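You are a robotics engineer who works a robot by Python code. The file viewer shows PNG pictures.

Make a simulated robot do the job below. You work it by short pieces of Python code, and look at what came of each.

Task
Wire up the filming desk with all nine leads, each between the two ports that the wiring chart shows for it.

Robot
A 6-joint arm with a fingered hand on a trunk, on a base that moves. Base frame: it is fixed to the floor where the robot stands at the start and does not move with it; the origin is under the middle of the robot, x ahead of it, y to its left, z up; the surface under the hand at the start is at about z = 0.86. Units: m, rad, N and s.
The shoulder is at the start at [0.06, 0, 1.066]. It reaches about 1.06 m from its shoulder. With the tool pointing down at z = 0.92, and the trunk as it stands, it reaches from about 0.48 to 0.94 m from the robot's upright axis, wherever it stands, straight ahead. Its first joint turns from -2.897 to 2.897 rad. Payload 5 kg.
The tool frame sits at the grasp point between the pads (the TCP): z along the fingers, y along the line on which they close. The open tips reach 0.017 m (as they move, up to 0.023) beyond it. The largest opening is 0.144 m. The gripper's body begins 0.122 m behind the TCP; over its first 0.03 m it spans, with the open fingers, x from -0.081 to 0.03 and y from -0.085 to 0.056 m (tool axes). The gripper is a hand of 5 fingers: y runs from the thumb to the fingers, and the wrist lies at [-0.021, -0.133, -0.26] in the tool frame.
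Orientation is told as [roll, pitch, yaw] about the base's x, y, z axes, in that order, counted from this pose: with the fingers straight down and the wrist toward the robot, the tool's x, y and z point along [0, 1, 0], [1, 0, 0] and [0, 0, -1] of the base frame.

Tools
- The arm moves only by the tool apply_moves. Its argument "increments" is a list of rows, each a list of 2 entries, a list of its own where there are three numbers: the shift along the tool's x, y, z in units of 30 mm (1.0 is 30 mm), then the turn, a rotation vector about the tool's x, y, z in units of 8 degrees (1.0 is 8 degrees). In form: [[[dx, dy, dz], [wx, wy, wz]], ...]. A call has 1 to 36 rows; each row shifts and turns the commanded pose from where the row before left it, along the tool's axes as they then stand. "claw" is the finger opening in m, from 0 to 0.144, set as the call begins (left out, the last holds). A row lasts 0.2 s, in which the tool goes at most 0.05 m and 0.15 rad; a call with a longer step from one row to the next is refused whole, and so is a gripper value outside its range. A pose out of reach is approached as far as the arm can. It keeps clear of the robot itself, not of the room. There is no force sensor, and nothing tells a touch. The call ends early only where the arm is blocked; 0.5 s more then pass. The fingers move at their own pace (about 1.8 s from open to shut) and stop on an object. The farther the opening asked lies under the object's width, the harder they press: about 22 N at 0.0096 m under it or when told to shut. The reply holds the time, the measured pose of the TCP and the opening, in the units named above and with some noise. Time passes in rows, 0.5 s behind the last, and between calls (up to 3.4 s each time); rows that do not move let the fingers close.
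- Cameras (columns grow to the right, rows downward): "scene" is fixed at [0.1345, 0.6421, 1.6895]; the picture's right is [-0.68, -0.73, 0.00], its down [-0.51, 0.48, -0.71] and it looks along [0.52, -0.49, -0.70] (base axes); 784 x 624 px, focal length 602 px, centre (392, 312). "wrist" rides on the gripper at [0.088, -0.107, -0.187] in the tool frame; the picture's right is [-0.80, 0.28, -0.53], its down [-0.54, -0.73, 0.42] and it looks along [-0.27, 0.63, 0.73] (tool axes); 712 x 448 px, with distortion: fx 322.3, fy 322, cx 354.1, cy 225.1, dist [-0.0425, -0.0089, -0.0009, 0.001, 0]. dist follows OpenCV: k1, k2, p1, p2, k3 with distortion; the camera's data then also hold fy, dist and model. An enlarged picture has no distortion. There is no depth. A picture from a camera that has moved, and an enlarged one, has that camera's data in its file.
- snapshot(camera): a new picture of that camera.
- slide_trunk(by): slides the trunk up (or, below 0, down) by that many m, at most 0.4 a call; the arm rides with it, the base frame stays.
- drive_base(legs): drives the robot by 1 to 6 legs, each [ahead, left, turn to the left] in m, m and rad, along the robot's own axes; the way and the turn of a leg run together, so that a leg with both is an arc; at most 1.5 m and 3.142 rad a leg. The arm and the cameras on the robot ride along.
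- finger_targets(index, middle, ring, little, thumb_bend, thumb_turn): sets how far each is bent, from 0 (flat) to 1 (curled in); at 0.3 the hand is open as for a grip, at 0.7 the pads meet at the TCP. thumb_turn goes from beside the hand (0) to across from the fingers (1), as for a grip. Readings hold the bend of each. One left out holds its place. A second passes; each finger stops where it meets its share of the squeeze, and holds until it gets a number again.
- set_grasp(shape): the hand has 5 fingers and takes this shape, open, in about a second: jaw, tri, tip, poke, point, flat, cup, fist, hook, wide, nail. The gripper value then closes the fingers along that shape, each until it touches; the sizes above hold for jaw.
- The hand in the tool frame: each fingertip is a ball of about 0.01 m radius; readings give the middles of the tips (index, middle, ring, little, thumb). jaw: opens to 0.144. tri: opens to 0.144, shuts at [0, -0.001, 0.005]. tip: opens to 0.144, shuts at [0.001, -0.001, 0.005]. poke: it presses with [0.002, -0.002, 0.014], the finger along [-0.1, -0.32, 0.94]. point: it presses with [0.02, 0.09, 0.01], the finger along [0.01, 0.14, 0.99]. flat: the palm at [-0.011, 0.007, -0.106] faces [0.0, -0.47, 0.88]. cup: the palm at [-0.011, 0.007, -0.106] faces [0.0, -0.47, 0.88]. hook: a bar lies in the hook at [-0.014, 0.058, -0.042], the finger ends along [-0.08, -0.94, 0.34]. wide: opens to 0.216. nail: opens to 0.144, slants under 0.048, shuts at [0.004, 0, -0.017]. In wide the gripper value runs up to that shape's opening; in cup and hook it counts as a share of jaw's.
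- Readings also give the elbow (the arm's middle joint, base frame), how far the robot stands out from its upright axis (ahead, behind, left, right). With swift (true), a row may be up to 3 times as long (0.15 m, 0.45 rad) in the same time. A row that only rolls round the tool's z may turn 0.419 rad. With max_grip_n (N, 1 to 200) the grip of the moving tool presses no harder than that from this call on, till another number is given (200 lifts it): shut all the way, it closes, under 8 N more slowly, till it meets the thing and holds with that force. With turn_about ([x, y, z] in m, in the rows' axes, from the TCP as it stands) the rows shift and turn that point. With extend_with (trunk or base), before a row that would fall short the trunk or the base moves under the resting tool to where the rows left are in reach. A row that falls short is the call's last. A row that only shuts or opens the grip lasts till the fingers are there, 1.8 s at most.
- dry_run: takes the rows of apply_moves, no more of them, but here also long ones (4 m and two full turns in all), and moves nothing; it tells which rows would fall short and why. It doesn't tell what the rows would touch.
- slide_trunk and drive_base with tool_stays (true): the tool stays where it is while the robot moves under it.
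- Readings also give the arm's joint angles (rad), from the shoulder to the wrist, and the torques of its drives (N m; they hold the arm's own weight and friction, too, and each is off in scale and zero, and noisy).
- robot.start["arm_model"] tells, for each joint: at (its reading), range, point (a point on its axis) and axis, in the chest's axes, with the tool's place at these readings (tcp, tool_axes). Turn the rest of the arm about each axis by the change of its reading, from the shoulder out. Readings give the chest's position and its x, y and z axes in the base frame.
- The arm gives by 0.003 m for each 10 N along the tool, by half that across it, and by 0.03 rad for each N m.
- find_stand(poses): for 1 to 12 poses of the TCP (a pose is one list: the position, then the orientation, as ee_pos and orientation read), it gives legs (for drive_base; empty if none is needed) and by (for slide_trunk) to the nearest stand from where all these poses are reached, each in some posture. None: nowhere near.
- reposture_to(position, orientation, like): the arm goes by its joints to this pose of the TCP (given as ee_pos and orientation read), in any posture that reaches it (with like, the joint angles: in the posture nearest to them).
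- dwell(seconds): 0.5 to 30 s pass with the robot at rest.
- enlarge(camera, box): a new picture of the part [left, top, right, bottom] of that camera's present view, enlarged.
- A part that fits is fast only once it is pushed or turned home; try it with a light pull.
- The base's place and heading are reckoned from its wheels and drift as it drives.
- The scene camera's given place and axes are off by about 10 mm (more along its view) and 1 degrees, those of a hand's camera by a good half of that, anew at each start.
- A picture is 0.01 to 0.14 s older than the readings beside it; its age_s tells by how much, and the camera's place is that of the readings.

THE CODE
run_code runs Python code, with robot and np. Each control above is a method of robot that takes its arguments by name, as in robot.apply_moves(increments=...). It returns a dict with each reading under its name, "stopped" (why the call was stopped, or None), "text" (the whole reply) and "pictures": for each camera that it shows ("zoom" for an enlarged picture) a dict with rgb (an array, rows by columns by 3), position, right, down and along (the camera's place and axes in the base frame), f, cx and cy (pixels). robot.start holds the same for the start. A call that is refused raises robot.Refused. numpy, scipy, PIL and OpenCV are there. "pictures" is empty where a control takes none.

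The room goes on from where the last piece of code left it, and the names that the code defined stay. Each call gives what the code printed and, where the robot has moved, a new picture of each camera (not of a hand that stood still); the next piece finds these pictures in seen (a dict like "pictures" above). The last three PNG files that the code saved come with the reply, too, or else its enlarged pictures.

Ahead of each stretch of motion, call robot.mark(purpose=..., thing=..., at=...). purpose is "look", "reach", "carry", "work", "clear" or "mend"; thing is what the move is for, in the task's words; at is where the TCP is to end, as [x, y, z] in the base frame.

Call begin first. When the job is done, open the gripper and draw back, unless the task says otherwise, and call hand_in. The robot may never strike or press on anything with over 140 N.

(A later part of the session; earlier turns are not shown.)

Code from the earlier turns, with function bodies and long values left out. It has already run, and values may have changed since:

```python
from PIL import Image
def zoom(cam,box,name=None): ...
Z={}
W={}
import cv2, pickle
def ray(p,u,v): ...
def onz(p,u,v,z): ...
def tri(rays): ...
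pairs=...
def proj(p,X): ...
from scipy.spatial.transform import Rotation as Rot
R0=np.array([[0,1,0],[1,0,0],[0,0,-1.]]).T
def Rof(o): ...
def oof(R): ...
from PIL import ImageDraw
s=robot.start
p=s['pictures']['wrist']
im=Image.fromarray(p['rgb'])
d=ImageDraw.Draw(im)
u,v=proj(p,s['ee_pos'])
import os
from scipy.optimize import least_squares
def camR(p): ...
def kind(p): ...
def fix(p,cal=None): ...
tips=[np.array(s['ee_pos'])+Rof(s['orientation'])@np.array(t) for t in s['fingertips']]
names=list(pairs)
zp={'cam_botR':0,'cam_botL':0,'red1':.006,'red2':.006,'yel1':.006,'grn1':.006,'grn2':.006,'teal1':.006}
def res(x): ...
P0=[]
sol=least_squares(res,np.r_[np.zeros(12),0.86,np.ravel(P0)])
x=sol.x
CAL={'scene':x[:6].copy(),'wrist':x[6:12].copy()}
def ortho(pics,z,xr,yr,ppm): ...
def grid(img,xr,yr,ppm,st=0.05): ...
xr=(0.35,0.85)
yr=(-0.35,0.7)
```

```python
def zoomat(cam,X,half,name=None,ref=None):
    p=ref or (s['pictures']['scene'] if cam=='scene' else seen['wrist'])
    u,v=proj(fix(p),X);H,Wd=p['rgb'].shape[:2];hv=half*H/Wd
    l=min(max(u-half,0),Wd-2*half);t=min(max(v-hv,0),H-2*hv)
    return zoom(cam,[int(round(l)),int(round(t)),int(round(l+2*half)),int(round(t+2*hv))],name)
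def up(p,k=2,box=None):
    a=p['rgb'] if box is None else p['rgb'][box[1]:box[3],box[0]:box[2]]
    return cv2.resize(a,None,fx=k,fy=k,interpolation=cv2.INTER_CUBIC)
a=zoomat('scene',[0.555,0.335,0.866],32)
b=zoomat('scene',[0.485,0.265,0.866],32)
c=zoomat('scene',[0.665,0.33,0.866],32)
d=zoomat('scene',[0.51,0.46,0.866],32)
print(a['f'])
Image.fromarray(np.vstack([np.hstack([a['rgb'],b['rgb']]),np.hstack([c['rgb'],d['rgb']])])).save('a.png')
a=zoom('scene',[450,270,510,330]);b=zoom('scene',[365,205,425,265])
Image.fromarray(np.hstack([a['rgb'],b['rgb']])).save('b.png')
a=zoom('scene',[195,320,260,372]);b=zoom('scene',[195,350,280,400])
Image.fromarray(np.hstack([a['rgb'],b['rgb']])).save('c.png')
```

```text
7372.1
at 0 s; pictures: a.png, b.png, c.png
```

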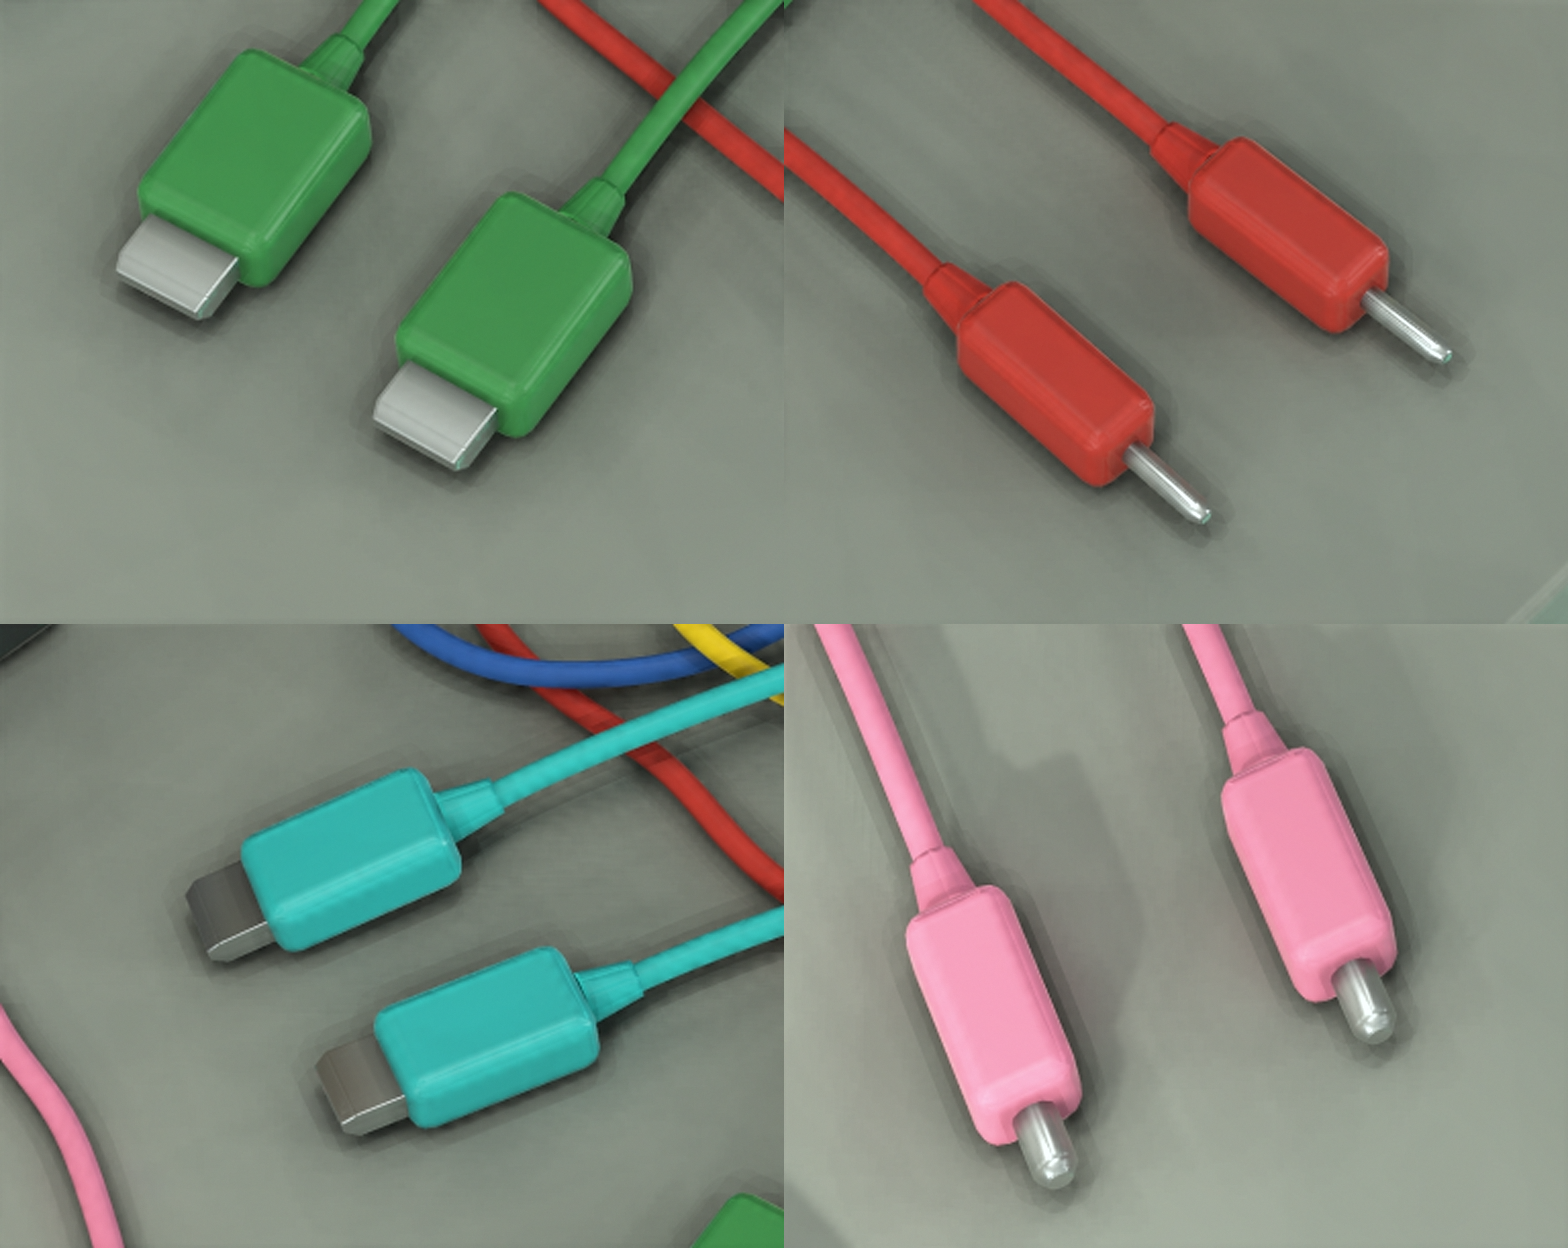

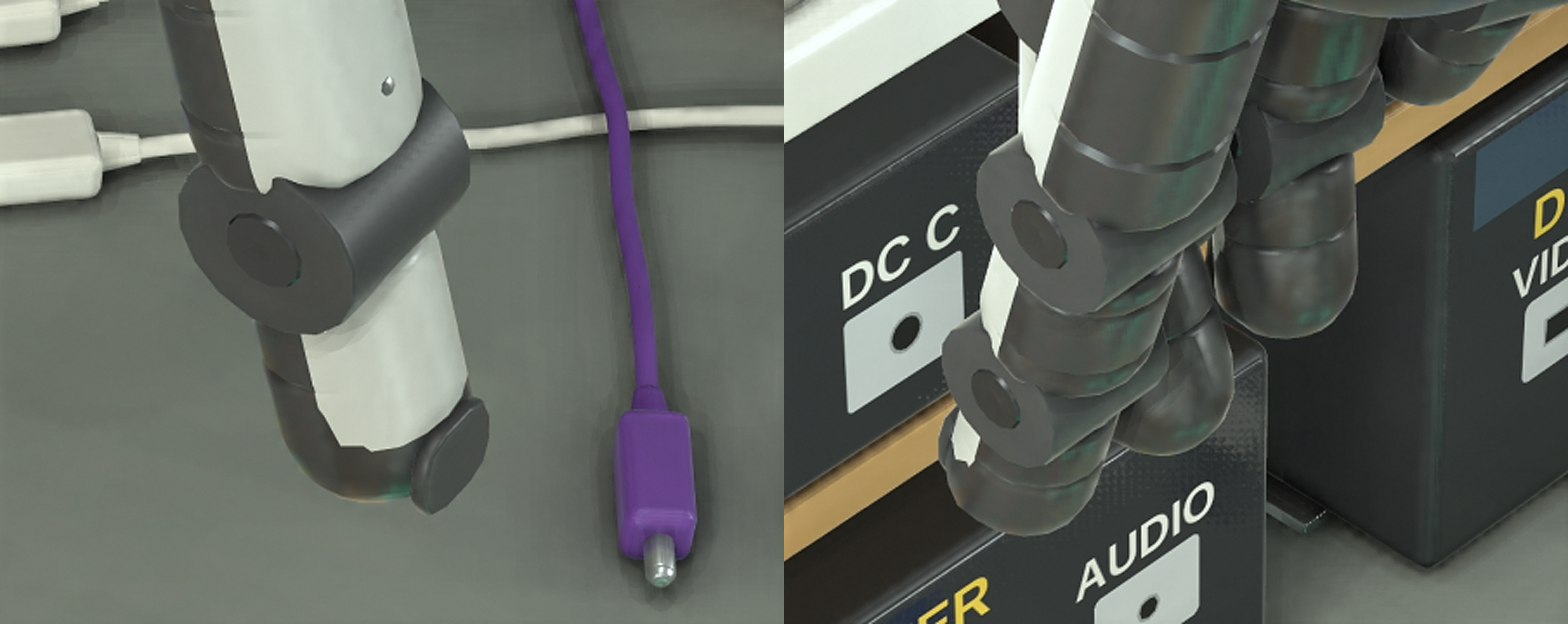

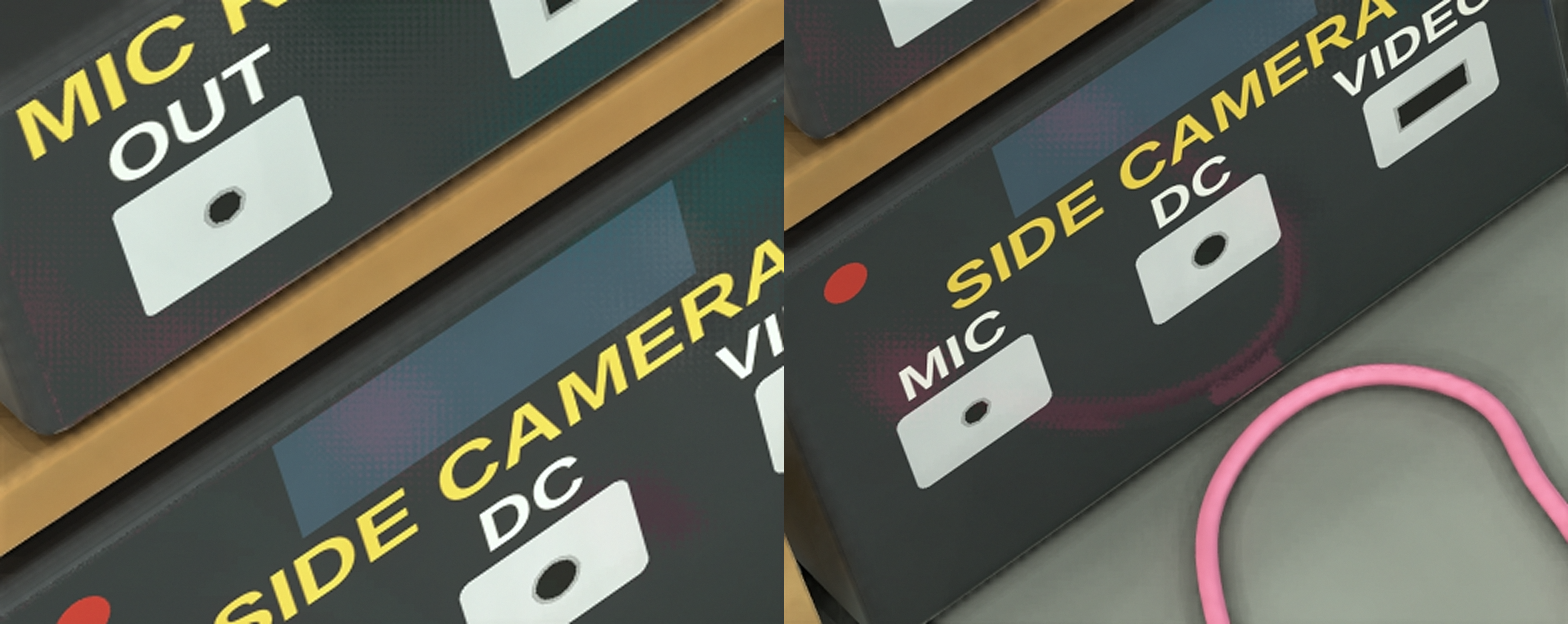

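```python
from scipy.spatial import ConvexHull
_n=120;_i=np.arange(_n)+.5;_ph=np.arccos(1-2*_i/_n);_th=np.pi*(1+5**.5)*_i
SPH=np.c_[np.cos(_th)*np.sin(_ph),np.sin(_th)*np.sin(_ph),np.cos(_ph)]
CORN=np.array([[a,b,c] for a in(-1,1) for b in(-1,1) for c in(-1,1)],float)
HUE={'red':2,'orange':13,'yellow':25,'green':63,'teal':88,'blue':109,'purple':138,'pink':169}
def cmask(rgb,col):
    hsv=cv2.cvtColor(cv2.GaussianBlur(rgb,(0,0),1),cv2.COLOR_RGB2HSV).astype(int)
    if col=='white': return ((hsv[...,2]>150)&(hsv[...,1]<60)).astype(np.uint8)
    dh=np.abs((hsv[...,0]-HUE[col]+90)%180-90)
    smin={'pink':45,'purple':70}.get(col,95);tol={'red':7,'orange':6,'yellow':7,'pink':10,'teal':10,'blue':10}.get(col,14)
    return ((dh<=tol)&(hsv[...,1]>smin)&(hsv[...,2]>45)).astype(np.uint8)
def contour(p,col):
    m=cmask(p['rgb'],col);m=cv2.morphologyEx(m,cv2.MORPH_OPEN,np.ones((3,3)))
    cs,_=cv2.findContours(m,cv2.RETR_EXTERNAL,cv2.CHAIN_APPROX_NONE)
    cs=[c[:,0] for c in cs if len(c)>40]
    if not cs: return np.zeros((0,2))
    C=np.vstack(cs).astype(float);h,w=m.shape
    return C[(C[:,0]>1)&(C[:,1]>1)&(C[:,0]<w-2)&(C[:,1]<h-2)]+0.5
def hull2(q,P):
    uv=proj(q,P).T;H=ConvexHull(uv);return uv[H.vertices],H.equations
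def bodypts(c,R,dim):
    L,Wd,H,r=dim
    return c+((CORN*(np.array([L,Wd,H])/2-r))[:,None]+r*SPH[None]).reshape(-1,3)@R.T
_a=np.linspace(0,2*np.pi,24,endpoint=False)
def ring(x,ry,rz=None): return np.c_[np.full(24,x),ry*np.cos(_a),(rz or ry)*np.sin(_a)]
def reliefpts(c,R,dim): 
    L=dim[0];return c+np.vstack([ring(-L/2,0.0042),ring(-L/2-0.008,0.0028)])@R.T
def sd(eq,C): return (C@eq[:,:2].T+eq[:,2]).max(1)
def Ryaw(y): return Rot.from_euler('z',y).as_matrix()
ZT=0.8609
def fitdims(items,dim0):
    data=[]
    for p,col,c0 in items: data.append((fix(p),contour(p,col)))
    x=np.r_[dim0,np.ravel([it[2] for it in items])]
    for th in (0.004,0.002,0.001,0.0008):
        sel=[]
        for i,(q,C) in enumerate(data):
            px,py,yw=x[4+3*i:7+3*i];c=np.array([px,py,ZT+x[2]/2]);k=q['f']/np.linalg.norm(c-q['position'])
            d=sd(hull2(q,bodypts(c,Ryaw(yw),x[:4]))[1],C)/k;d2=sd(hull2(q,reliefpts(c,Ryaw(yw),x[:4]))[1],C)/k
            sel.append((C[(np.abs(d)<th)&(d2>0.001)][::3],k))
        def f(x):
            r=[]
            for i,(q,C) in enumerate(data):
                px,py,yw=x[4+3*i:7+3*i];c=np.array([px,py,ZT+x[2]/2])
                r.append((sd(hull2(q,bodypts(c,Ryaw(yw),x[:4]))[1],sel[i][0])+0.5)/sel[i][1]*1000)
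            return np.concatenate(r)
        so=least_squares(f,x,loss='cauchy',f_scale=0.2,x_scale=np.r_[[.001]*4,[.001,.001,.05]*len(items)],diff_step=None);x=so.x
    return x,np.median(np.abs(so.fun))
D2R=np.pi/180
init={'green':[(0.586,0.332,105),(0.545,0.322,103)],'blue':[(0.688,0.046,-105),(0.656,0.08,-90)],'teal':[(0.68,0.325,75),(0.644,0.33,78)],
'white':[(0.708,-0.043,58),(0.674,-0.018,55)],'red':[(0.487,0.284,180),(0.483,0.246,-176)],'yellow':[(0.505,0.139,-147),(0.512,0.094,-147)],
'pink':[(0.518,0.481,165),(0.507,0.443,163)],'purple':[(0.536,-0.04,132),(0.508,-0.068,132)],'orange':[(0.49,-0.169,180),(0.492,-0.21,180)]}
PZ={c:zoomat('scene',[np.mean([v[0][0],v[1][0]]),np.mean([v[0][1],v[1][1]]),0.866],45) for c,v in init.items()}
FIT={}
for typ,cols,d0 in (('hdmi',['green','blue'],[.028,.022,.012,.002]),('usb',['teal','white'],[.028,.018,.012,.002]),('jack',['red','yellow'],[.028,.013,.012,.002]),('dc',['pink','purple','orange'],[.028,.013,.012,.002])):
    items=[(PZ[c],c,(a,b,y*D2R)) for c in cols for a,b,y in init[c]]
    x,e=fitdims(items,d0);print(typ,x[:4].round(4),e)
    for i,it in enumerate(items):
        v=x[4+3*i:7+3*i];print('  ',it[1],v[:2].round(4),round(v[2]/D2R,1));FIT.setdefault(it[1],[]).append((v,x[:4]))
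ims=[]
for c in init:
    im=PZ[c]['rgb'].copy()
    for v,dm in FIT[c]:
        cv2.polylines(im,[hull2(fix(PZ[c]),bodypts(np.r_[v[:2],ZT+dm[2]/2],Ryaw(v[2]),dm))[0].round().astype(np.int32)],True,(0,0,0),1,cv2.LINE_AA)
    ims.append(cv2.resize(im,None,fx=.66,fy=.66,interpolation=cv2.INTER_AREA))
Image.fromarray(np.vstack([np.hstack(ims[i:i+3]) for i in(0,3,6)])).save('a.png')
```

```text
hdmi [0.0278 0.0207 0.0122 0.0031] 0.054536691659424465
   green [0.5835 0.3336] 106.3
   green [0.5429 0.3238] 105.0
   blue [0.6858 0.0473] -103.3
   blue [0.654  0.0821] -90.8
usb [0.0277 0.02   0.0065 0.0027] 0.07494695655211689
   teal [0.6809 0.3246] 76.9
   teal [0.6438 0.3291] 73.1
   white [ 0.7072 -0.0449] 56.9
   white [ 0.6728 -0.0186] 53.6
jack [0.0282 0.012  0.0129 0.0034] 0.051934513836481365
   red [0.4872 0.2844] 180.3
   red [0.4824 0.2467] -176.7
   yellow [0.5051 0.1401] -143.2
   yellow [0.5115 0.0963] -145.3
dc [0.0283 0.0131 0.0137 0.0033] 0.07644337781675155
   pink [0.516  0.4817] 162.9
   pink [0.5044 0.4437] 162.9
   purple [ 0.5347 -0.0353] 131.4
   purple [ 0.5062 -0.0633] 131.5
   orange [ 0.4889 -0.1672] 179.7
   orange [ 0.4902 -0.207 ] 182.9
at 0 s; pictures: a.png
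```

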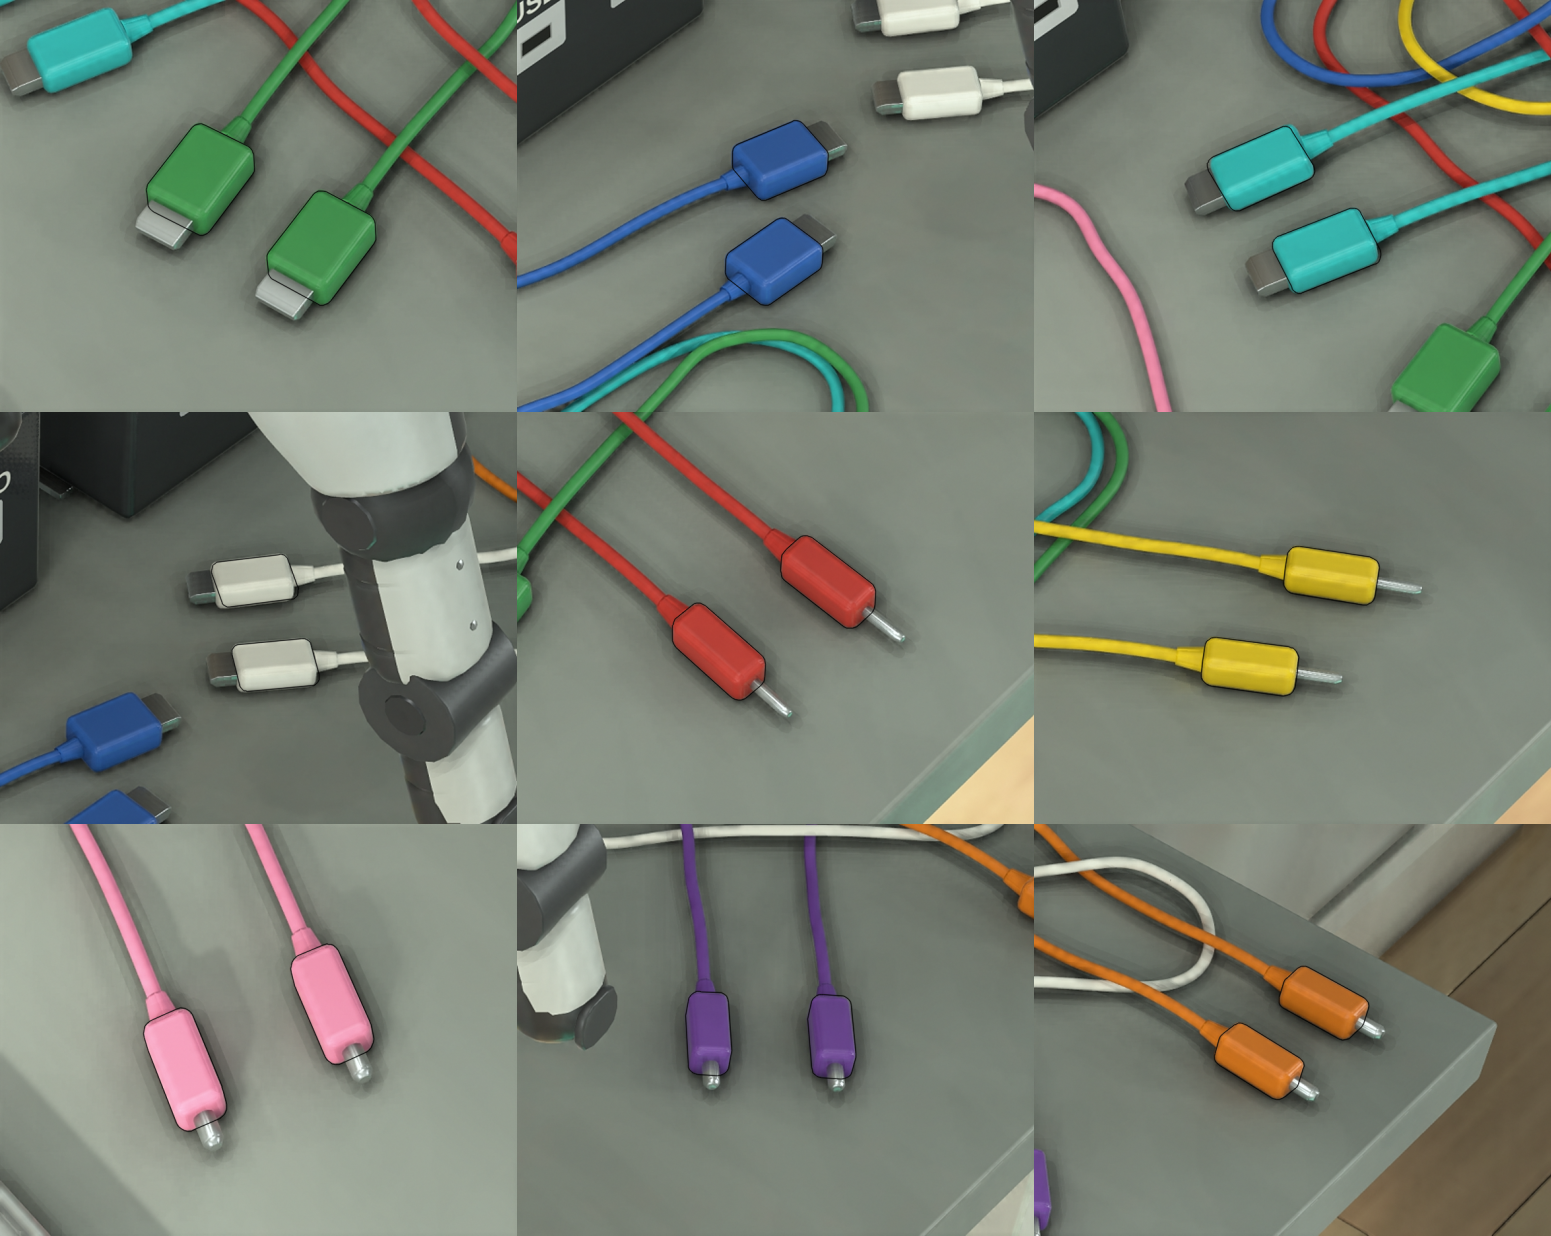

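```python
a=zoom('scene',[100,240,240,352],'a.png');Z['shelf']=a
b=zoom('wrist',[150,0,290,88],'b.png');W['shelf']=b
W['chart']=zoom('wrist',[420,0,712,190],'c.png')
am=s['arm_model']
JI=[0,1,3,4,5,6]
AX=np.array(am['axis']);PT=np.array(am['point']);Q0=np.array(am['at']);RNG=np.array(am['range'])
TA=np.array(am['tool_axes']).T;U,_,Vt=np.linalg.svd(TA);TA=U@Vt
CH=np.array(s['chest position'])
def fk(q,ch=None,full=False):
    ch=CH if ch is None else ch
    R=np.eye(3);t=np.zeros(3);pts=[];axs=[]
    for j in range(7):
        pts.append(R@PT[j]+t+ch);axs.append(R@AX[j])
        if j==2: continue
        Rj=Rot.from_rotvec(AX[j]/np.linalg.norm(AX[j])*(q[j]-Q0[j])).as_matrix()
        t=t+R@(PT[j]-Rj@PT[j]);R=R@Rj
    p=R@np.array(am['tcp'])+t+ch
    return (p,R@TA,np.array(pts),np.array(axs)) if full else (p,R@TA)
def ik(p,R,q0,ch=None,it=60):
    q=np.array(q0,float)
    for _ in range(it):
        pp,RR,pts,axs=fk(q,ch,True)
        e=np.r_[p-pp,0.3*Rot.from_matrix(R@RR.T).as_rotvec()]
        if np.linalg.norm(e)<1e-5:break
        J=np.array([np.r_[np.cross(axs[j],pp-pts[j]),0.3*axs[j]] for j in JI]).T
        dq=J.T@np.linalg.solve(J@J.T+1e-5*np.eye(6),e);dq*=min(1,0.3/np.abs(dq).max());q[JI]+=dq
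    return q,np.linalg.norm(e)
def Rgrasp(phi,th,sd_=1):
    xh=np.array([np.cos(phi),np.sin(phi),0]);Zv=np.array([0,0,1.])
    z=np.sin(th)*xh-np.cos(th)*Zv;x=sd_*(np.cos(th)*xh+np.sin(th)*Zv)
    return np.c_[x,np.cross(z,x),z]
np.set_printoptions(precision=4,suppress=True,linewidth=160)
print(fk(Q0))
for sd_,th in((1,28),(-1,50)):
  for y in (0.45,0.2,-0.1):
    print('s',sd_,'y',y)
    q=Q0.copy()
    phs=[90,60,30,0,-30,-60,-90,-120,-150,-180] if sd_==1 else [-90,-60,-30,0,30,60,90]
    for seq in (phs,[90,120,150,180,210,240] if sd_==1 else [-90,-120,-150,-180]):
        q=Q0.copy()
        for ph in seq:
            q,e=ik(np.array([0.6,y,0.9]),Rgrasp(ph*D2R,th*D2R,sd_),q)
            print('  ',ph,q[JI].round(2),round(e,4),'LIM' if ((q<RNG[:,0]-1e-6)|(q>RNG[:,1]+1e-6)).any() else '')
```

```text
(array([0.4948, 0.2298, 1.1732]), array([[-0.0003,  1.    , -0.    ],
       [ 1.    ,  0.0003,  0.0015],
       [ 0.0015,  0.    , -1.    ]]))
s 1 y 0.45
   90 [-0.65  0.43  1.89 -1.11  0.09  1.86] 0.0 
   60 [-0.84  0.48  1.82 -1.37  0.68  2.31] 0.0 
   30 [-0.95  0.66  1.52 -1.28  1.27  2.33] 0.0 
   0 [-0.97  0.96  1.   -1.32  1.91  2.24] 0.0 
   -30 [-0.92  1.38  0.22 -1.56  2.63  2.02] 0.0566 
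   -60 [-0.82  1.49 -0.02 -1.08  2.78  2.67] 0.1778 LIM
   -90 [-0.7   1.52 -0.06 -0.74  2.81  3.2 ] 0.176 LIM
   -120 [-0.59  1.53 -0.09 -0.59  2.8   3.55] 0.1124 LIM
   -150 [-0.51  1.27  0.45 -0.1   2.24  4.17] 0.0598 LIM
   -180 [-0.44  1.17  0.61  0.21  1.82  4.63] 0.0 LIM
   90 [-0.65  0.43  1.89 -1.11  0.09  1.86] 0.0 
   120 [-0.49  0.54  1.71  1.02  0.52 -0.97] 0.0 
   150 [-0.42  0.78  1.32  0.64  1.11 -1.3 ] 0.0 
   180 [-0.44  1.17  0.61  0.21  1.82 -1.65] 0.0 
   210 [-0.51  1.5   0.01 -0.25  2.53 -2.18] 0.0604 LIM
   240 [-0.6   1.5   0.01 -0.47  2.72 -2.6 ] 0.1276 LIM
s 1 y 0.2
   90 [-0.14  0.21  2.22  1.58  0.33 -1.33] 0.0 
   60 [-0.39  0.15  2.3   4.39  0.3  -3.56] 0.0 LIM
   30 [-0.61  0.25  2.16  4.84  0.86 -3.73] 0.0 LIM
   0 [-0.7   0.45  1.86  5.02  1.37 -3.73] 0.0 LIM
   -30 [-0.67  0.69  1.46  5.09  1.86 -3.74] 0.0 LIM
   -60 [-0.59  0.94  1.03  5.01  2.4  -3.8 ] 0.0 LIM
   -90 [-0.47  1.19  0.57  4.77  3.01 -3.96] 0.0327 LIM
   -120 [-0.34  1.26  0.44  4.97  3.12 -3.62] 0.0332 LIM
   -150 [-0.21  1.13  0.68  4.65  3.77 -3.83] 0.0 LIM
   -180 [-0.1   0.88  1.14  4.43  4.4  -4.02] 0.0 LIM
   90 [-0.14  0.21  2.22  1.58  0.33 -1.33] 0.0 
   120 [-0.02  0.4   1.94  0.94  0.86 -1.44] 0.0 
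   150 [-0.02  0.63  1.57  0.5   1.36 -1.71] 0.0 
   180 [-0.1   0.88  1.14  0.09  1.88 -2.08] 0.0 
   210 [-0.21  1.13  0.68 -0.49  2.52 -2.68] 0.0 
   240 [-0.34  1.31  0.35 -1.13  2.97 -3.43] 0.0574 LIM
s 1 y -0.1
   90 [ 0.54  0.35  2.02  0.95  0.87 -1.5 ] 0.0 
   60 [ 0.41  0.16  2.29  1.6   0.36 -1.4 ] 0.0 
   30 [ 0.16  0.08  2.38  4.3   0.29 -3.48] 0.0 LIM
   0 [-0.08  0.19  2.25  4.81  0.85 -3.69] 0.0 LIM
   -30 [-0.18  0.39  1.95  5.02  1.34 -3.69] 0.0 LIM
   -60 [-0.15  0.62  1.58  5.11  1.81 -3.69] 0.0 LIM
   -90 [-0.06  0.85  1.19  5.1   2.28 -3.69] 0.0 LIM
   -120 [ 0.06  1.04  0.85  4.99  2.78 -3.74] 0.0 LIM
   -150 [ 0.2   1.12  0.7   4.73  3.36 -3.88] 0.0 LIM
   -180 [ 0.33  1.01  0.91  4.5   3.93 -4.01] 0.0 LIM
   90 [ 0.54  0.35  2.02  0.95  0.87 -1.5 ] 0.0 
   120 [ 0.53  0.58  1.66  0.51  1.35 -1.75] 0.0 
   150 [ 0.45  0.8   1.27  0.1   1.84 -2.11] 0.0 
   180 [ 0.33  1.01  0.91 -0.39  2.35 -2.63] 0.0 
   210 [ 0.2   1.12  0.7  -1.12  2.92 -3.44] 0.0 LIM
   240 [ 0.06  1.04  0.85 -1.29  2.78 -3.74] 0.0 LIM
s -1 y 0.45
   -90 [-1.    1.24  0.58 -1.66  2.    0.13] 0.0 
   -60 [-1.02  0.79  1.39 -1.58  1.25  0.57] 0.0 
   -30 [-0.94  0.54  1.83 -1.96  0.68  0.94] 0.0 
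   0 [-0.73  0.42  2.02 -3.36  0.39  2.03] 0.0 LIM
   30 [-0.5   0.49  1.91 -4.77  0.78  2.73] 0.0 LIM
   60 [-0.38  0.71  1.54 -5.47  1.37  2.66] 0.0 LIM
   90 [-0.37  1.07  0.89 -6.07  2.08  2.36] 0.0 LIM
   -90 [-1.    1.24  0.58 -1.66  2.    0.13] 0.0 
   -120 [-0.92  1.55 -0.02 -1.85  2.7  -0.12] 0.1026 LIM
   -150 [-0.8   1.33  0.3  -0.95  2.43  0.93] 0.2571 
   -180 [-0.64  1.28  0.41 -0.44  2.44  1.55] 0.2673 
s -1 y 0.2
   -90 [-0.76  0.61  1.72 -1.58  1.42  0.73] 0.0 
   -60 [-0.73  0.36  2.12 -1.89  0.94  1.  ] 0.0 
   -30 [-0.52  0.18  2.38 -2.8   0.57  1.59] 0.0 
   0 [-0.19  0.19  2.38 -4.31  0.71  2.41] 0.0 LIM
   30 [ 0.02  0.36  2.12 -5.21  1.18  2.5 ] 0.0 LIM
   60 [ 0.05  0.61  1.71 -5.82  1.69  2.32] 0.0 LIM
   90 [-0.02  0.89  1.21 -6.42  2.3   1.9 ] 0.0 LIM
   -90 [-0.76  0.61  1.72 -1.58  1.42  0.73] 0.0 
   -120 [-0.69  0.89  1.22 -1.54  1.98  0.49] 0.0 
   -150 [-0.57  1.23  0.59 -2.17  3.03 -0.25] 0.0 LIM
   -180 [-0.44  1.39  0.24 -1.88  3.    0.08] 0.1289 LIM
s -1 y -0.1
   -90 [-0.21  0.3   2.21 -1.92  0.95  1.04] 0.0 
   -60 [ 0.02  0.12  2.46 -2.84  0.59  1.61] 0.0 
   -30 [ 0.37  0.13  2.45 -4.34  0.74  2.39] 0.0 LIM
   0 [ 0.58  0.32  2.18 -5.23  1.2   2.46] 0.0 LIM
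   30 [ 0.61  0.56  1.78 -5.83  1.69  2.27] 0.0 LIM
   60 [ 0.53  0.83  1.33 -6.42  2.25  1.88] 0.0 LIM
   90 [ 0.4   1.1   0.83 -7.66  3.35  0.7 ] 0.0322 LIM
   -90 [-0.21  0.3   2.21 -1.92  0.95  1.04] 0.0 
   -120 [-0.24  0.55  1.82 -1.58  1.41  0.78] 0.0 
   -150 [-0.17  0.81  1.36 -1.51  1.93  0.57] 0.0 
   -180 [-0.05  1.08  0.87 -1.77  2.63  0.2 ] 0.0
at 0 s; pictures: a.png, b.png, c.png
```

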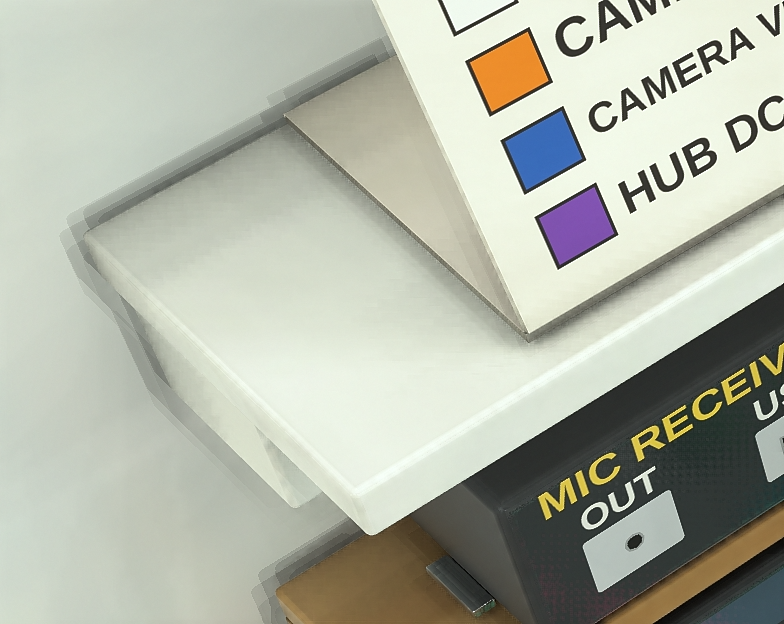

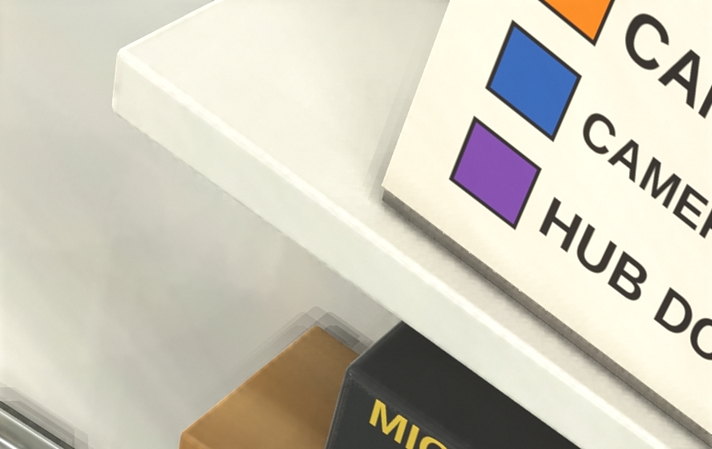

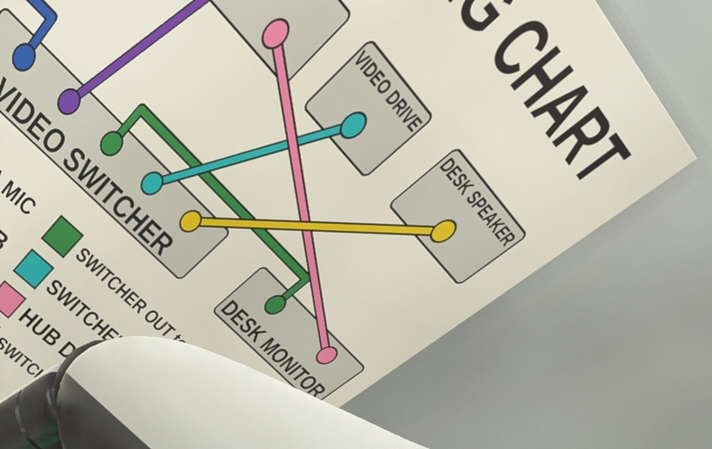

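```python
def T2(pa,a,pb,b):
    X,e=tri([ray(fix(pa),*a),ray(fix(pb),*b)]);return X,round(e[0],4)
print('shelf top corner',T2(Z['shelf'],(358,494),W['shelf'],(121,51)))
print('shelf bot corner',T2(Z['shelf'],(369,534),W['shelf'],(114,110)))
print('chart bl',T2(Z['shelf'],(528,334),W['shelf'],(384,187)))
print('purple sq',T2(Z['shelf'],(558,268),W['shelf'],(451,179)))
print('blue sq',T2(Z['shelf'],(566,107),W['shelf'],(580,76)))
print('wood back',T2(Z['shelf'],(278,592),W['shelf'],(316,326)))
print('wood front top',T2(Z['left'],(117,478),W['a'],(152,131)))
print('wood foot',T2(Z['pink'],(4,192),W['a'],(128,272)))
print('rec top L',T2(Z['left'],(165,272),W['a'],(260,72)))
ch=zoom('scene',[80,0,420,300])
for a,b in (((470,151),(275,33)),((541,122),(353,125)),((626,87),(443,231)),((664,184),(326,355)),((435,291),(69,101))):
    print(T2(ch,a,W['chart'],b))
```

```text
shelf top corner (array([0.6958, 0.5055, 1.1171]), np.float64(0.0002))
shelf bot corner (array([0.6972, 0.5063, 1.1021]), np.float64(0.0002))
chart bl (array([0.71  , 0.4517, 1.1212]), np.float64(0.0))
purple sq (array([0.7124, 0.439 , 1.1327]), np.float64(0.0001))
blue sq (array([0.7203, 0.4227, 1.1686]), np.float64(0.0001))
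wood back (array([0.8153, 0.5053, 0.9812]), np.float64(0.0006))
wood front top (array([0.7402, 0.5016, 0.9701]), np.float64(0.0))
wood foot (array([0.7415, 0.5017, 0.8569]), np.float64(0.0003))
rec top L (array([0.7442, 0.462 , 1.0398]), np.float64(0.0))
(array([0.7711, 0.2194, 1.3364]), np.float64(0.0008))
(array([0.7729, 0.1608, 1.3364]), np.float64(0.0008))
(array([0.7759, 0.084 , 1.3365]), np.float64(0.0011))
(array([0.7598, 0.0653, 1.2671]), np.float64(0.0008))
(array([0.7528, 0.2718, 1.2674]), np.float64(0.0004))
at 0 s; pictures: 037_zoom.png
```

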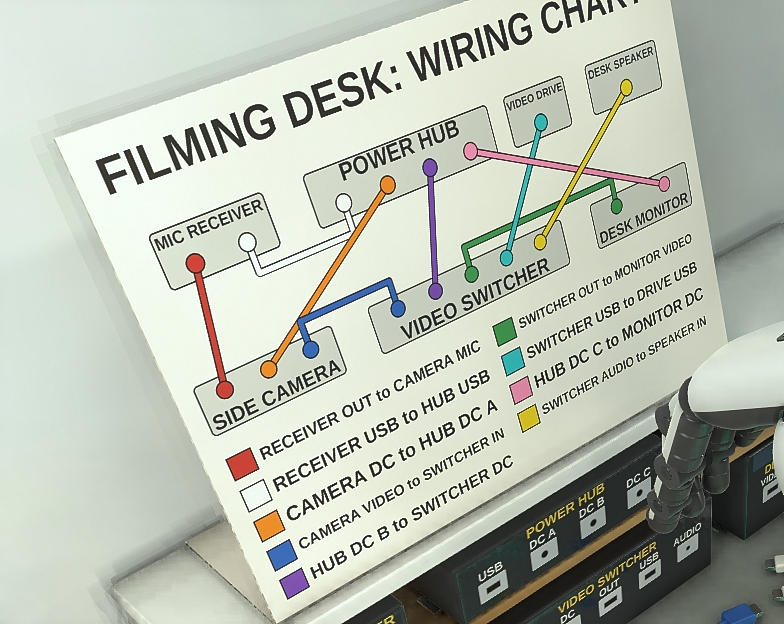

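```python
PSI=2.4*D2R
def facex(y): return 0.7410+(0.4531-y)*np.tan(PSI)
def wristc(p,R): return p+R@np.array([-0.021,-0.133,-0.26])
def scan(by,dz,verbose=False):
    ch=CH+[0,by,dz];out=[]
    def path(name,a,b):
        q=None
        # start from the insertion end
        n=14;worst=[9,9,0,9];qs=[]
        q=np.array([-0.5,0.3,0,1.6,-1.0,1.2,1.8])
        for t in np.linspace(0,1,n):
            p=(1-t)*np.array(a[0])+t*np.array(b[0]);p[2]+=0.06*np.sin(np.pi*t);p[0]-=0.05*np.sin(np.pi*t)
            R=Rgrasp(((1-t)*a[1]+t*b[1])*D2R,((1-t)*a[2]+t*b[2])*D2R,a[3])
            q,e=ik(p,R,q,ch);qs.append(q)
            worst=[min(worst[0],(q-RNG[:,0])[JI].min(),(RNG[:,1]-q)[JI].min()),min(worst[1],abs(q[5])),max(worst[2],e),min(worst[3],q[3])]
        out.append((name,np.round(worst,2),qs[0][JI].round(2),qs[-1][JI].round(2)))
    P=lambda y,z:([facex(y)-0.02,y,z],2.4,37,1)
    path('green',P(0.144,.904),([.58,.33,.87],106,37))
    path('green2',P(-0.07,.904),([.54,.32,.87],106,37))
    path('red',P(0.453,.904),([.485,.25,.87],183,15))
    path('redU',P(0.431,1.004),([.485,.28,.87],180,15))
    path('pink',P(-0.12,.904),([.51,.48,.87],163,15))
    path('orange',P(0.403,.904),([.49,-.167,.87],180,15))
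    path('yellow',P(0.044,.904),([.505,.14,.87],216,0))
    path('white',P(0.375,1.004),([.70,-.04,.87],55,37))
    path('purple',P(0.194,.904),([.53,-.035,.87],131,37))
    path('spk',P(-0.12,1.004),([.5,0.1,.87],90,37))
    path('blue',([facex(.353)-0.02,.353,.904],2.4,52,-1),([.654,.082,.87],-91,52))
    return out
for by,dz in ((0.15,-0.15),(0.15,-0.28),(0.22,-0.22)):
    print(by,dz)
    for o in scan(by,dz):print('  ',*o)
print(onz(fix(s['pictures']['scene']),458,95,1.118),onz(fix(s['pictures']['scene']),503,119,1.118))
```

```text
0.15 -0.15
   green [0.32 0.33 0.   1.79] [-0.24  0.25  1.79 -1.32  1.08  2.28] [ 0.05  0.11  2.05  0.9   0.93 -1.13]
   green2 [0.29 0.31 0.   1.78] [ 0.18  0.26  1.78 -1.19  0.7   2.11] [ 0.08  0.01  2.17  0.9   0.95 -1.17]
   red [0.46 0.5  0.   1.23] [-0.73  0.63  1.23 -1.4   1.67  2.19] [ 0.05  0.26  1.73  0.05  1.82 -2.32]
   redU [0.56 0.68 0.   1.11] [-0.7   0.55  1.11 -1.45  1.82  1.96] [ 0.01  0.24  1.75  0.12  1.73 -2.21]
   pink [0.48 0.37 0.   1.71] [ 0.28  0.29  1.73 -1.13  0.62  2.02] [-0.34  0.28  1.71  0.42  1.25 -1.55]
   orange [-0.28  0.45  0.    0.96] [-0.66  0.54  1.37 -1.38  1.57  2.24] [ 0.72  0.77  0.96 -0.77  2.68 -3.28]
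   yellow [-0.16  0.42  0.    1.6 ] [-0.04  0.22  1.82 -1.28  0.89  2.23] [ 0.19  0.33  1.6  -0.29  2.11 -3.16]
   white [0.5  0.33 0.   1.27] [-0.63  0.44  1.27 -1.4   1.69  2.01] [ 0.54  0.27  1.86  0.97  0.58 -0.73]
   purple [0.36 0.32 0.   1.35] [-0.33  0.28  1.75 -1.34  1.17  2.3 ] [ 0.7   0.61  1.35  0.04  2.07 -2.  ]
   spk [0.33 0.51 0.   1.57] [ 0.28  0.23  1.57 -0.93  0.8   1.68] [ 0.63 -0.05  2.24  0.75  1.18 -1.37]
   blue [-5.06  0.09  0.    1.9 ] [-0.13  0.2   1.9  -5.03  0.68  3.21] [-0.27  0.24  1.94 -7.92  1.07  6.84]
0.15 -0.28
   green [0.58 0.71 0.   1.57] [-0.24  0.17  1.57 -1.24  1.29  1.92] [ 0.05 -0.01  1.86  0.61  1.13 -0.84]
   green2 [0.55 0.69 0.   1.56] [ 0.18  0.18  1.56 -0.98  0.93  1.68] [ 0.08 -0.12  1.98  0.61  1.15 -0.87]
   red [0.67 0.87 0.   0.94] [-0.73  0.61  0.94 -1.51  1.94  1.83] [ 0.05  0.2   1.49 -0.14  2.18 -2.33]
   redU [0.55 1.05 0.   0.58] [-0.7   0.68  0.58 -1.67  2.19  1.45] [ 0.01  0.18  1.52 -0.06  2.08 -2.2 ]
   pink [0.77 0.73 0.   1.47] [ 0.28  0.22  1.51 -0.9   0.87  1.59] [-0.34  0.21  1.47  0.23  1.53 -1.43]
   orange [-0.6   0.83  0.05  0.77] [-0.66  0.5   1.12 -1.45  1.82  1.9 ] [ 0.72  0.67  0.81 -1.14  3.14 -3.6 ]
   yellow [-0.38  0.77  0.    1.32] [-0.04  0.14  1.6  -1.14  1.11  1.84] [ 0.19  0.29  1.34 -0.61  2.61 -3.38]
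   white [0.77 0.69 0.   0.86] [-0.63  0.5   0.86 -1.54  2.    1.59] [ 0.54  0.16  1.67  0.55  0.79 -0.35]
   purple [0.44 0.7  0.   1.13] [-0.33  0.2   1.52 -1.28  1.39  1.95] [ 0.7   0.55  1.13 -0.14  2.42 -2.02]
   spk [0.53 0.88 0.   1.24] [ 0.28  0.24  1.24 -0.85  1.11  1.33] [ 0.63 -0.18  2.03  0.53  1.41 -1.13]
   blue [-1.12  0.43  0.    1.7 ] [-0.13  0.1   1.7  -1.9  -0.8   0.94] [-0.27  0.11  1.77 -3.96 -1.19  3.96]
0.22 -0.22
   green [0.46 0.54 0.   1.73] [-0.1   0.16  1.73 -1.22  1.06  2.04] [ 0.21  0.06  1.94  0.67  1.17 -1.09]
   green2 [0.47 0.49 0.   1.61] [ 0.31  0.25  1.61 -0.94  0.72  1.73] [ 0.25 -0.04  2.05  0.66  1.21 -1.14]
   red [0.52 0.71 0.   1.32] [-0.64  0.46  1.32 -1.4   1.65  2.09] [ 0.19  0.24  1.58 -0.16  2.12 -2.48]
   redU [0.64 0.88 0.   1.14] [-0.61  0.42  1.14 -1.44  1.81  1.82] [ 0.14  0.21  1.62 -0.07  2.03 -2.36]
   pink [0.68 0.55 0.   1.54] [ 0.4   0.3   1.54 -0.84  0.67  1.61] [-0.21  0.18  1.66  0.29  1.48 -1.62]
   orange [-0.64  0.67  0.11  0.33] [-0.57  0.38  1.44 -1.37  1.55  2.11] [ 0.8   1.03  0.33 -1.17  3.2  -3.64]
   yellow [-0.44  0.58  0.    1.38] [ 0.1   0.17  1.71 -1.11  0.88  1.93] [ 0.31  0.35  1.4  -0.57  2.47 -3.44]
   white [0.67 0.57 0.   1.27] [-0.53  0.32  1.27 -1.39  1.69  1.85] [ 0.65  0.3   1.63  0.7   0.8  -0.59]
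   purple [0.39 0.53 0.   0.98] [-0.2   0.18  1.71 -1.25  1.15  2.08] [ 0.78  0.73  0.98 -0.22  2.47 -2.15]
   spk [0.55 0.72 0.   1.32] [ 0.4   0.29  1.32 -0.74  0.9   1.34] [ 0.76 -0.01  2.01  0.55  1.43 -1.35]
   blue [-4.95  0.28  0.    1.82] [ 0.02  0.12  1.82 -5.31  0.88  3.35] [-0.12  0.12  1.91 -7.81  0.97  6.64]
[ 0.8592 -0.2334  1.118 ] [ 0.7365 -0.2238  1.118 ]
at 0 s; pictures: none, as the robot has not moved
```

```python
robot.mark(purpose='reach',thing='green lead',at=[0.495,0.38,1.02])
def show(r):
    print({k:r[k] for k in('stopped','t','ee_pos','orientation','gripper_width')})
r=robot.drive_base(legs=[[0,0.15,0]]);show(r)
r=robot.slide_trunk(by=-0.15);show(r)
r=robot.set_grasp(shape='tip');print(r['text'])
last=r
```

```text
{'stopped': None, 't': 1.7, 'ee_pos': [0.4965, 0.3779, 1.1715], 'orientation': [-0.002, 0.002, -0.003], 'gripper_width': 0.1435}
{'stopped': None, 't': 4.1, 'ee_pos': [0.4964, 0.3768, 1.0226], 'orientation': [-0.002, 0.002, -0.003], 'gripper_width': 0.1435}
t: 5.0
ee_pos: [0.4964, 0.3769, 1.0225]
orientation: [0.0, 0.0, -0.004]
gripper_width: 0.1399
shape: tip
bend: [0.32, 0.9, 0.92, 0.92, 0.31, 0.97]
fingertips: [[0.0003, 0.0764, 0.0049], [-0.0126, -0.0046, -0.0593], [-0.0343, -0.0107, -0.0723], [-0.0525, -0.0139, -0.0789], [-0.0002, -0.0834, 0.003]]
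joint angles: [-0.607, -0.237, 0.0, 1.869, -0.742, 1.171, 0.424]
joint torques: [-0.32, -12.71, 0.63, -18.53, -1.34, -1.69, -0.19]
elbow: [0.0227, 0.1227, 1.2684]
trunk travel left (down, up): [-0.325, 0.265]
robot x, y, heading: [-0.0036, 0.1432, -0.001]
stands out: [0.584, 0.319, 0.336, 0.319]
chest position: [0.0015, 0.148, 0.9156]
chest axes: [[1.0, -0.0021, -0.0003], [0.0021, 1.0, -0.0008], [0.0003, 0.0008, 1.0]]
at 5 s; pictures: scene, wrist
```

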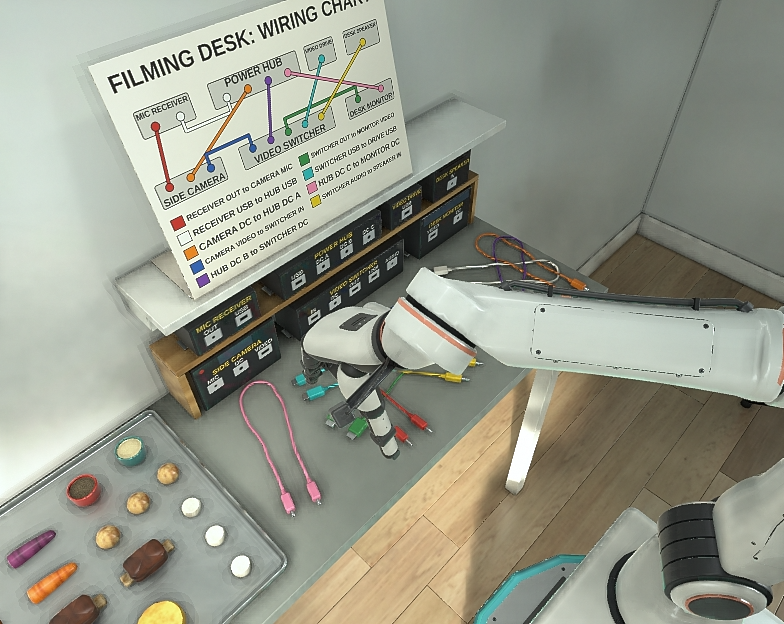

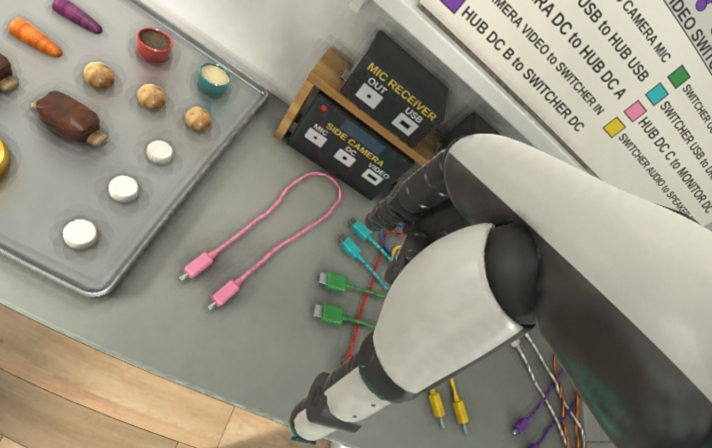

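```python
SC=s['pictures']['scene']
Z['p_right']=zoom('scene',[370,150,490,260],'a.png')
Z['p_mid1']=zoom('scene',[270,240,370,330]);Z['p_mid2']=zoom('scene',[320,215,420,300]);Z['p_left']=zoom('scene',[185,295,295,400])
Z['hand2']=zoom('scene',[280,260,500,470],'b.png')
W['h']=zoom('wrist',[300,120,520,330],'c.png')
W['left2']=zoom('wrist',[280,60,440,200])
W['plugs2']=zoom('wrist',[170,200,400,340])
W['yel2']=zoom('wrist',[400,350,600,448])
W['full2']=seen['wrist']
```

```text
at 5 s; pictures: a.png, b.png, c.png
```

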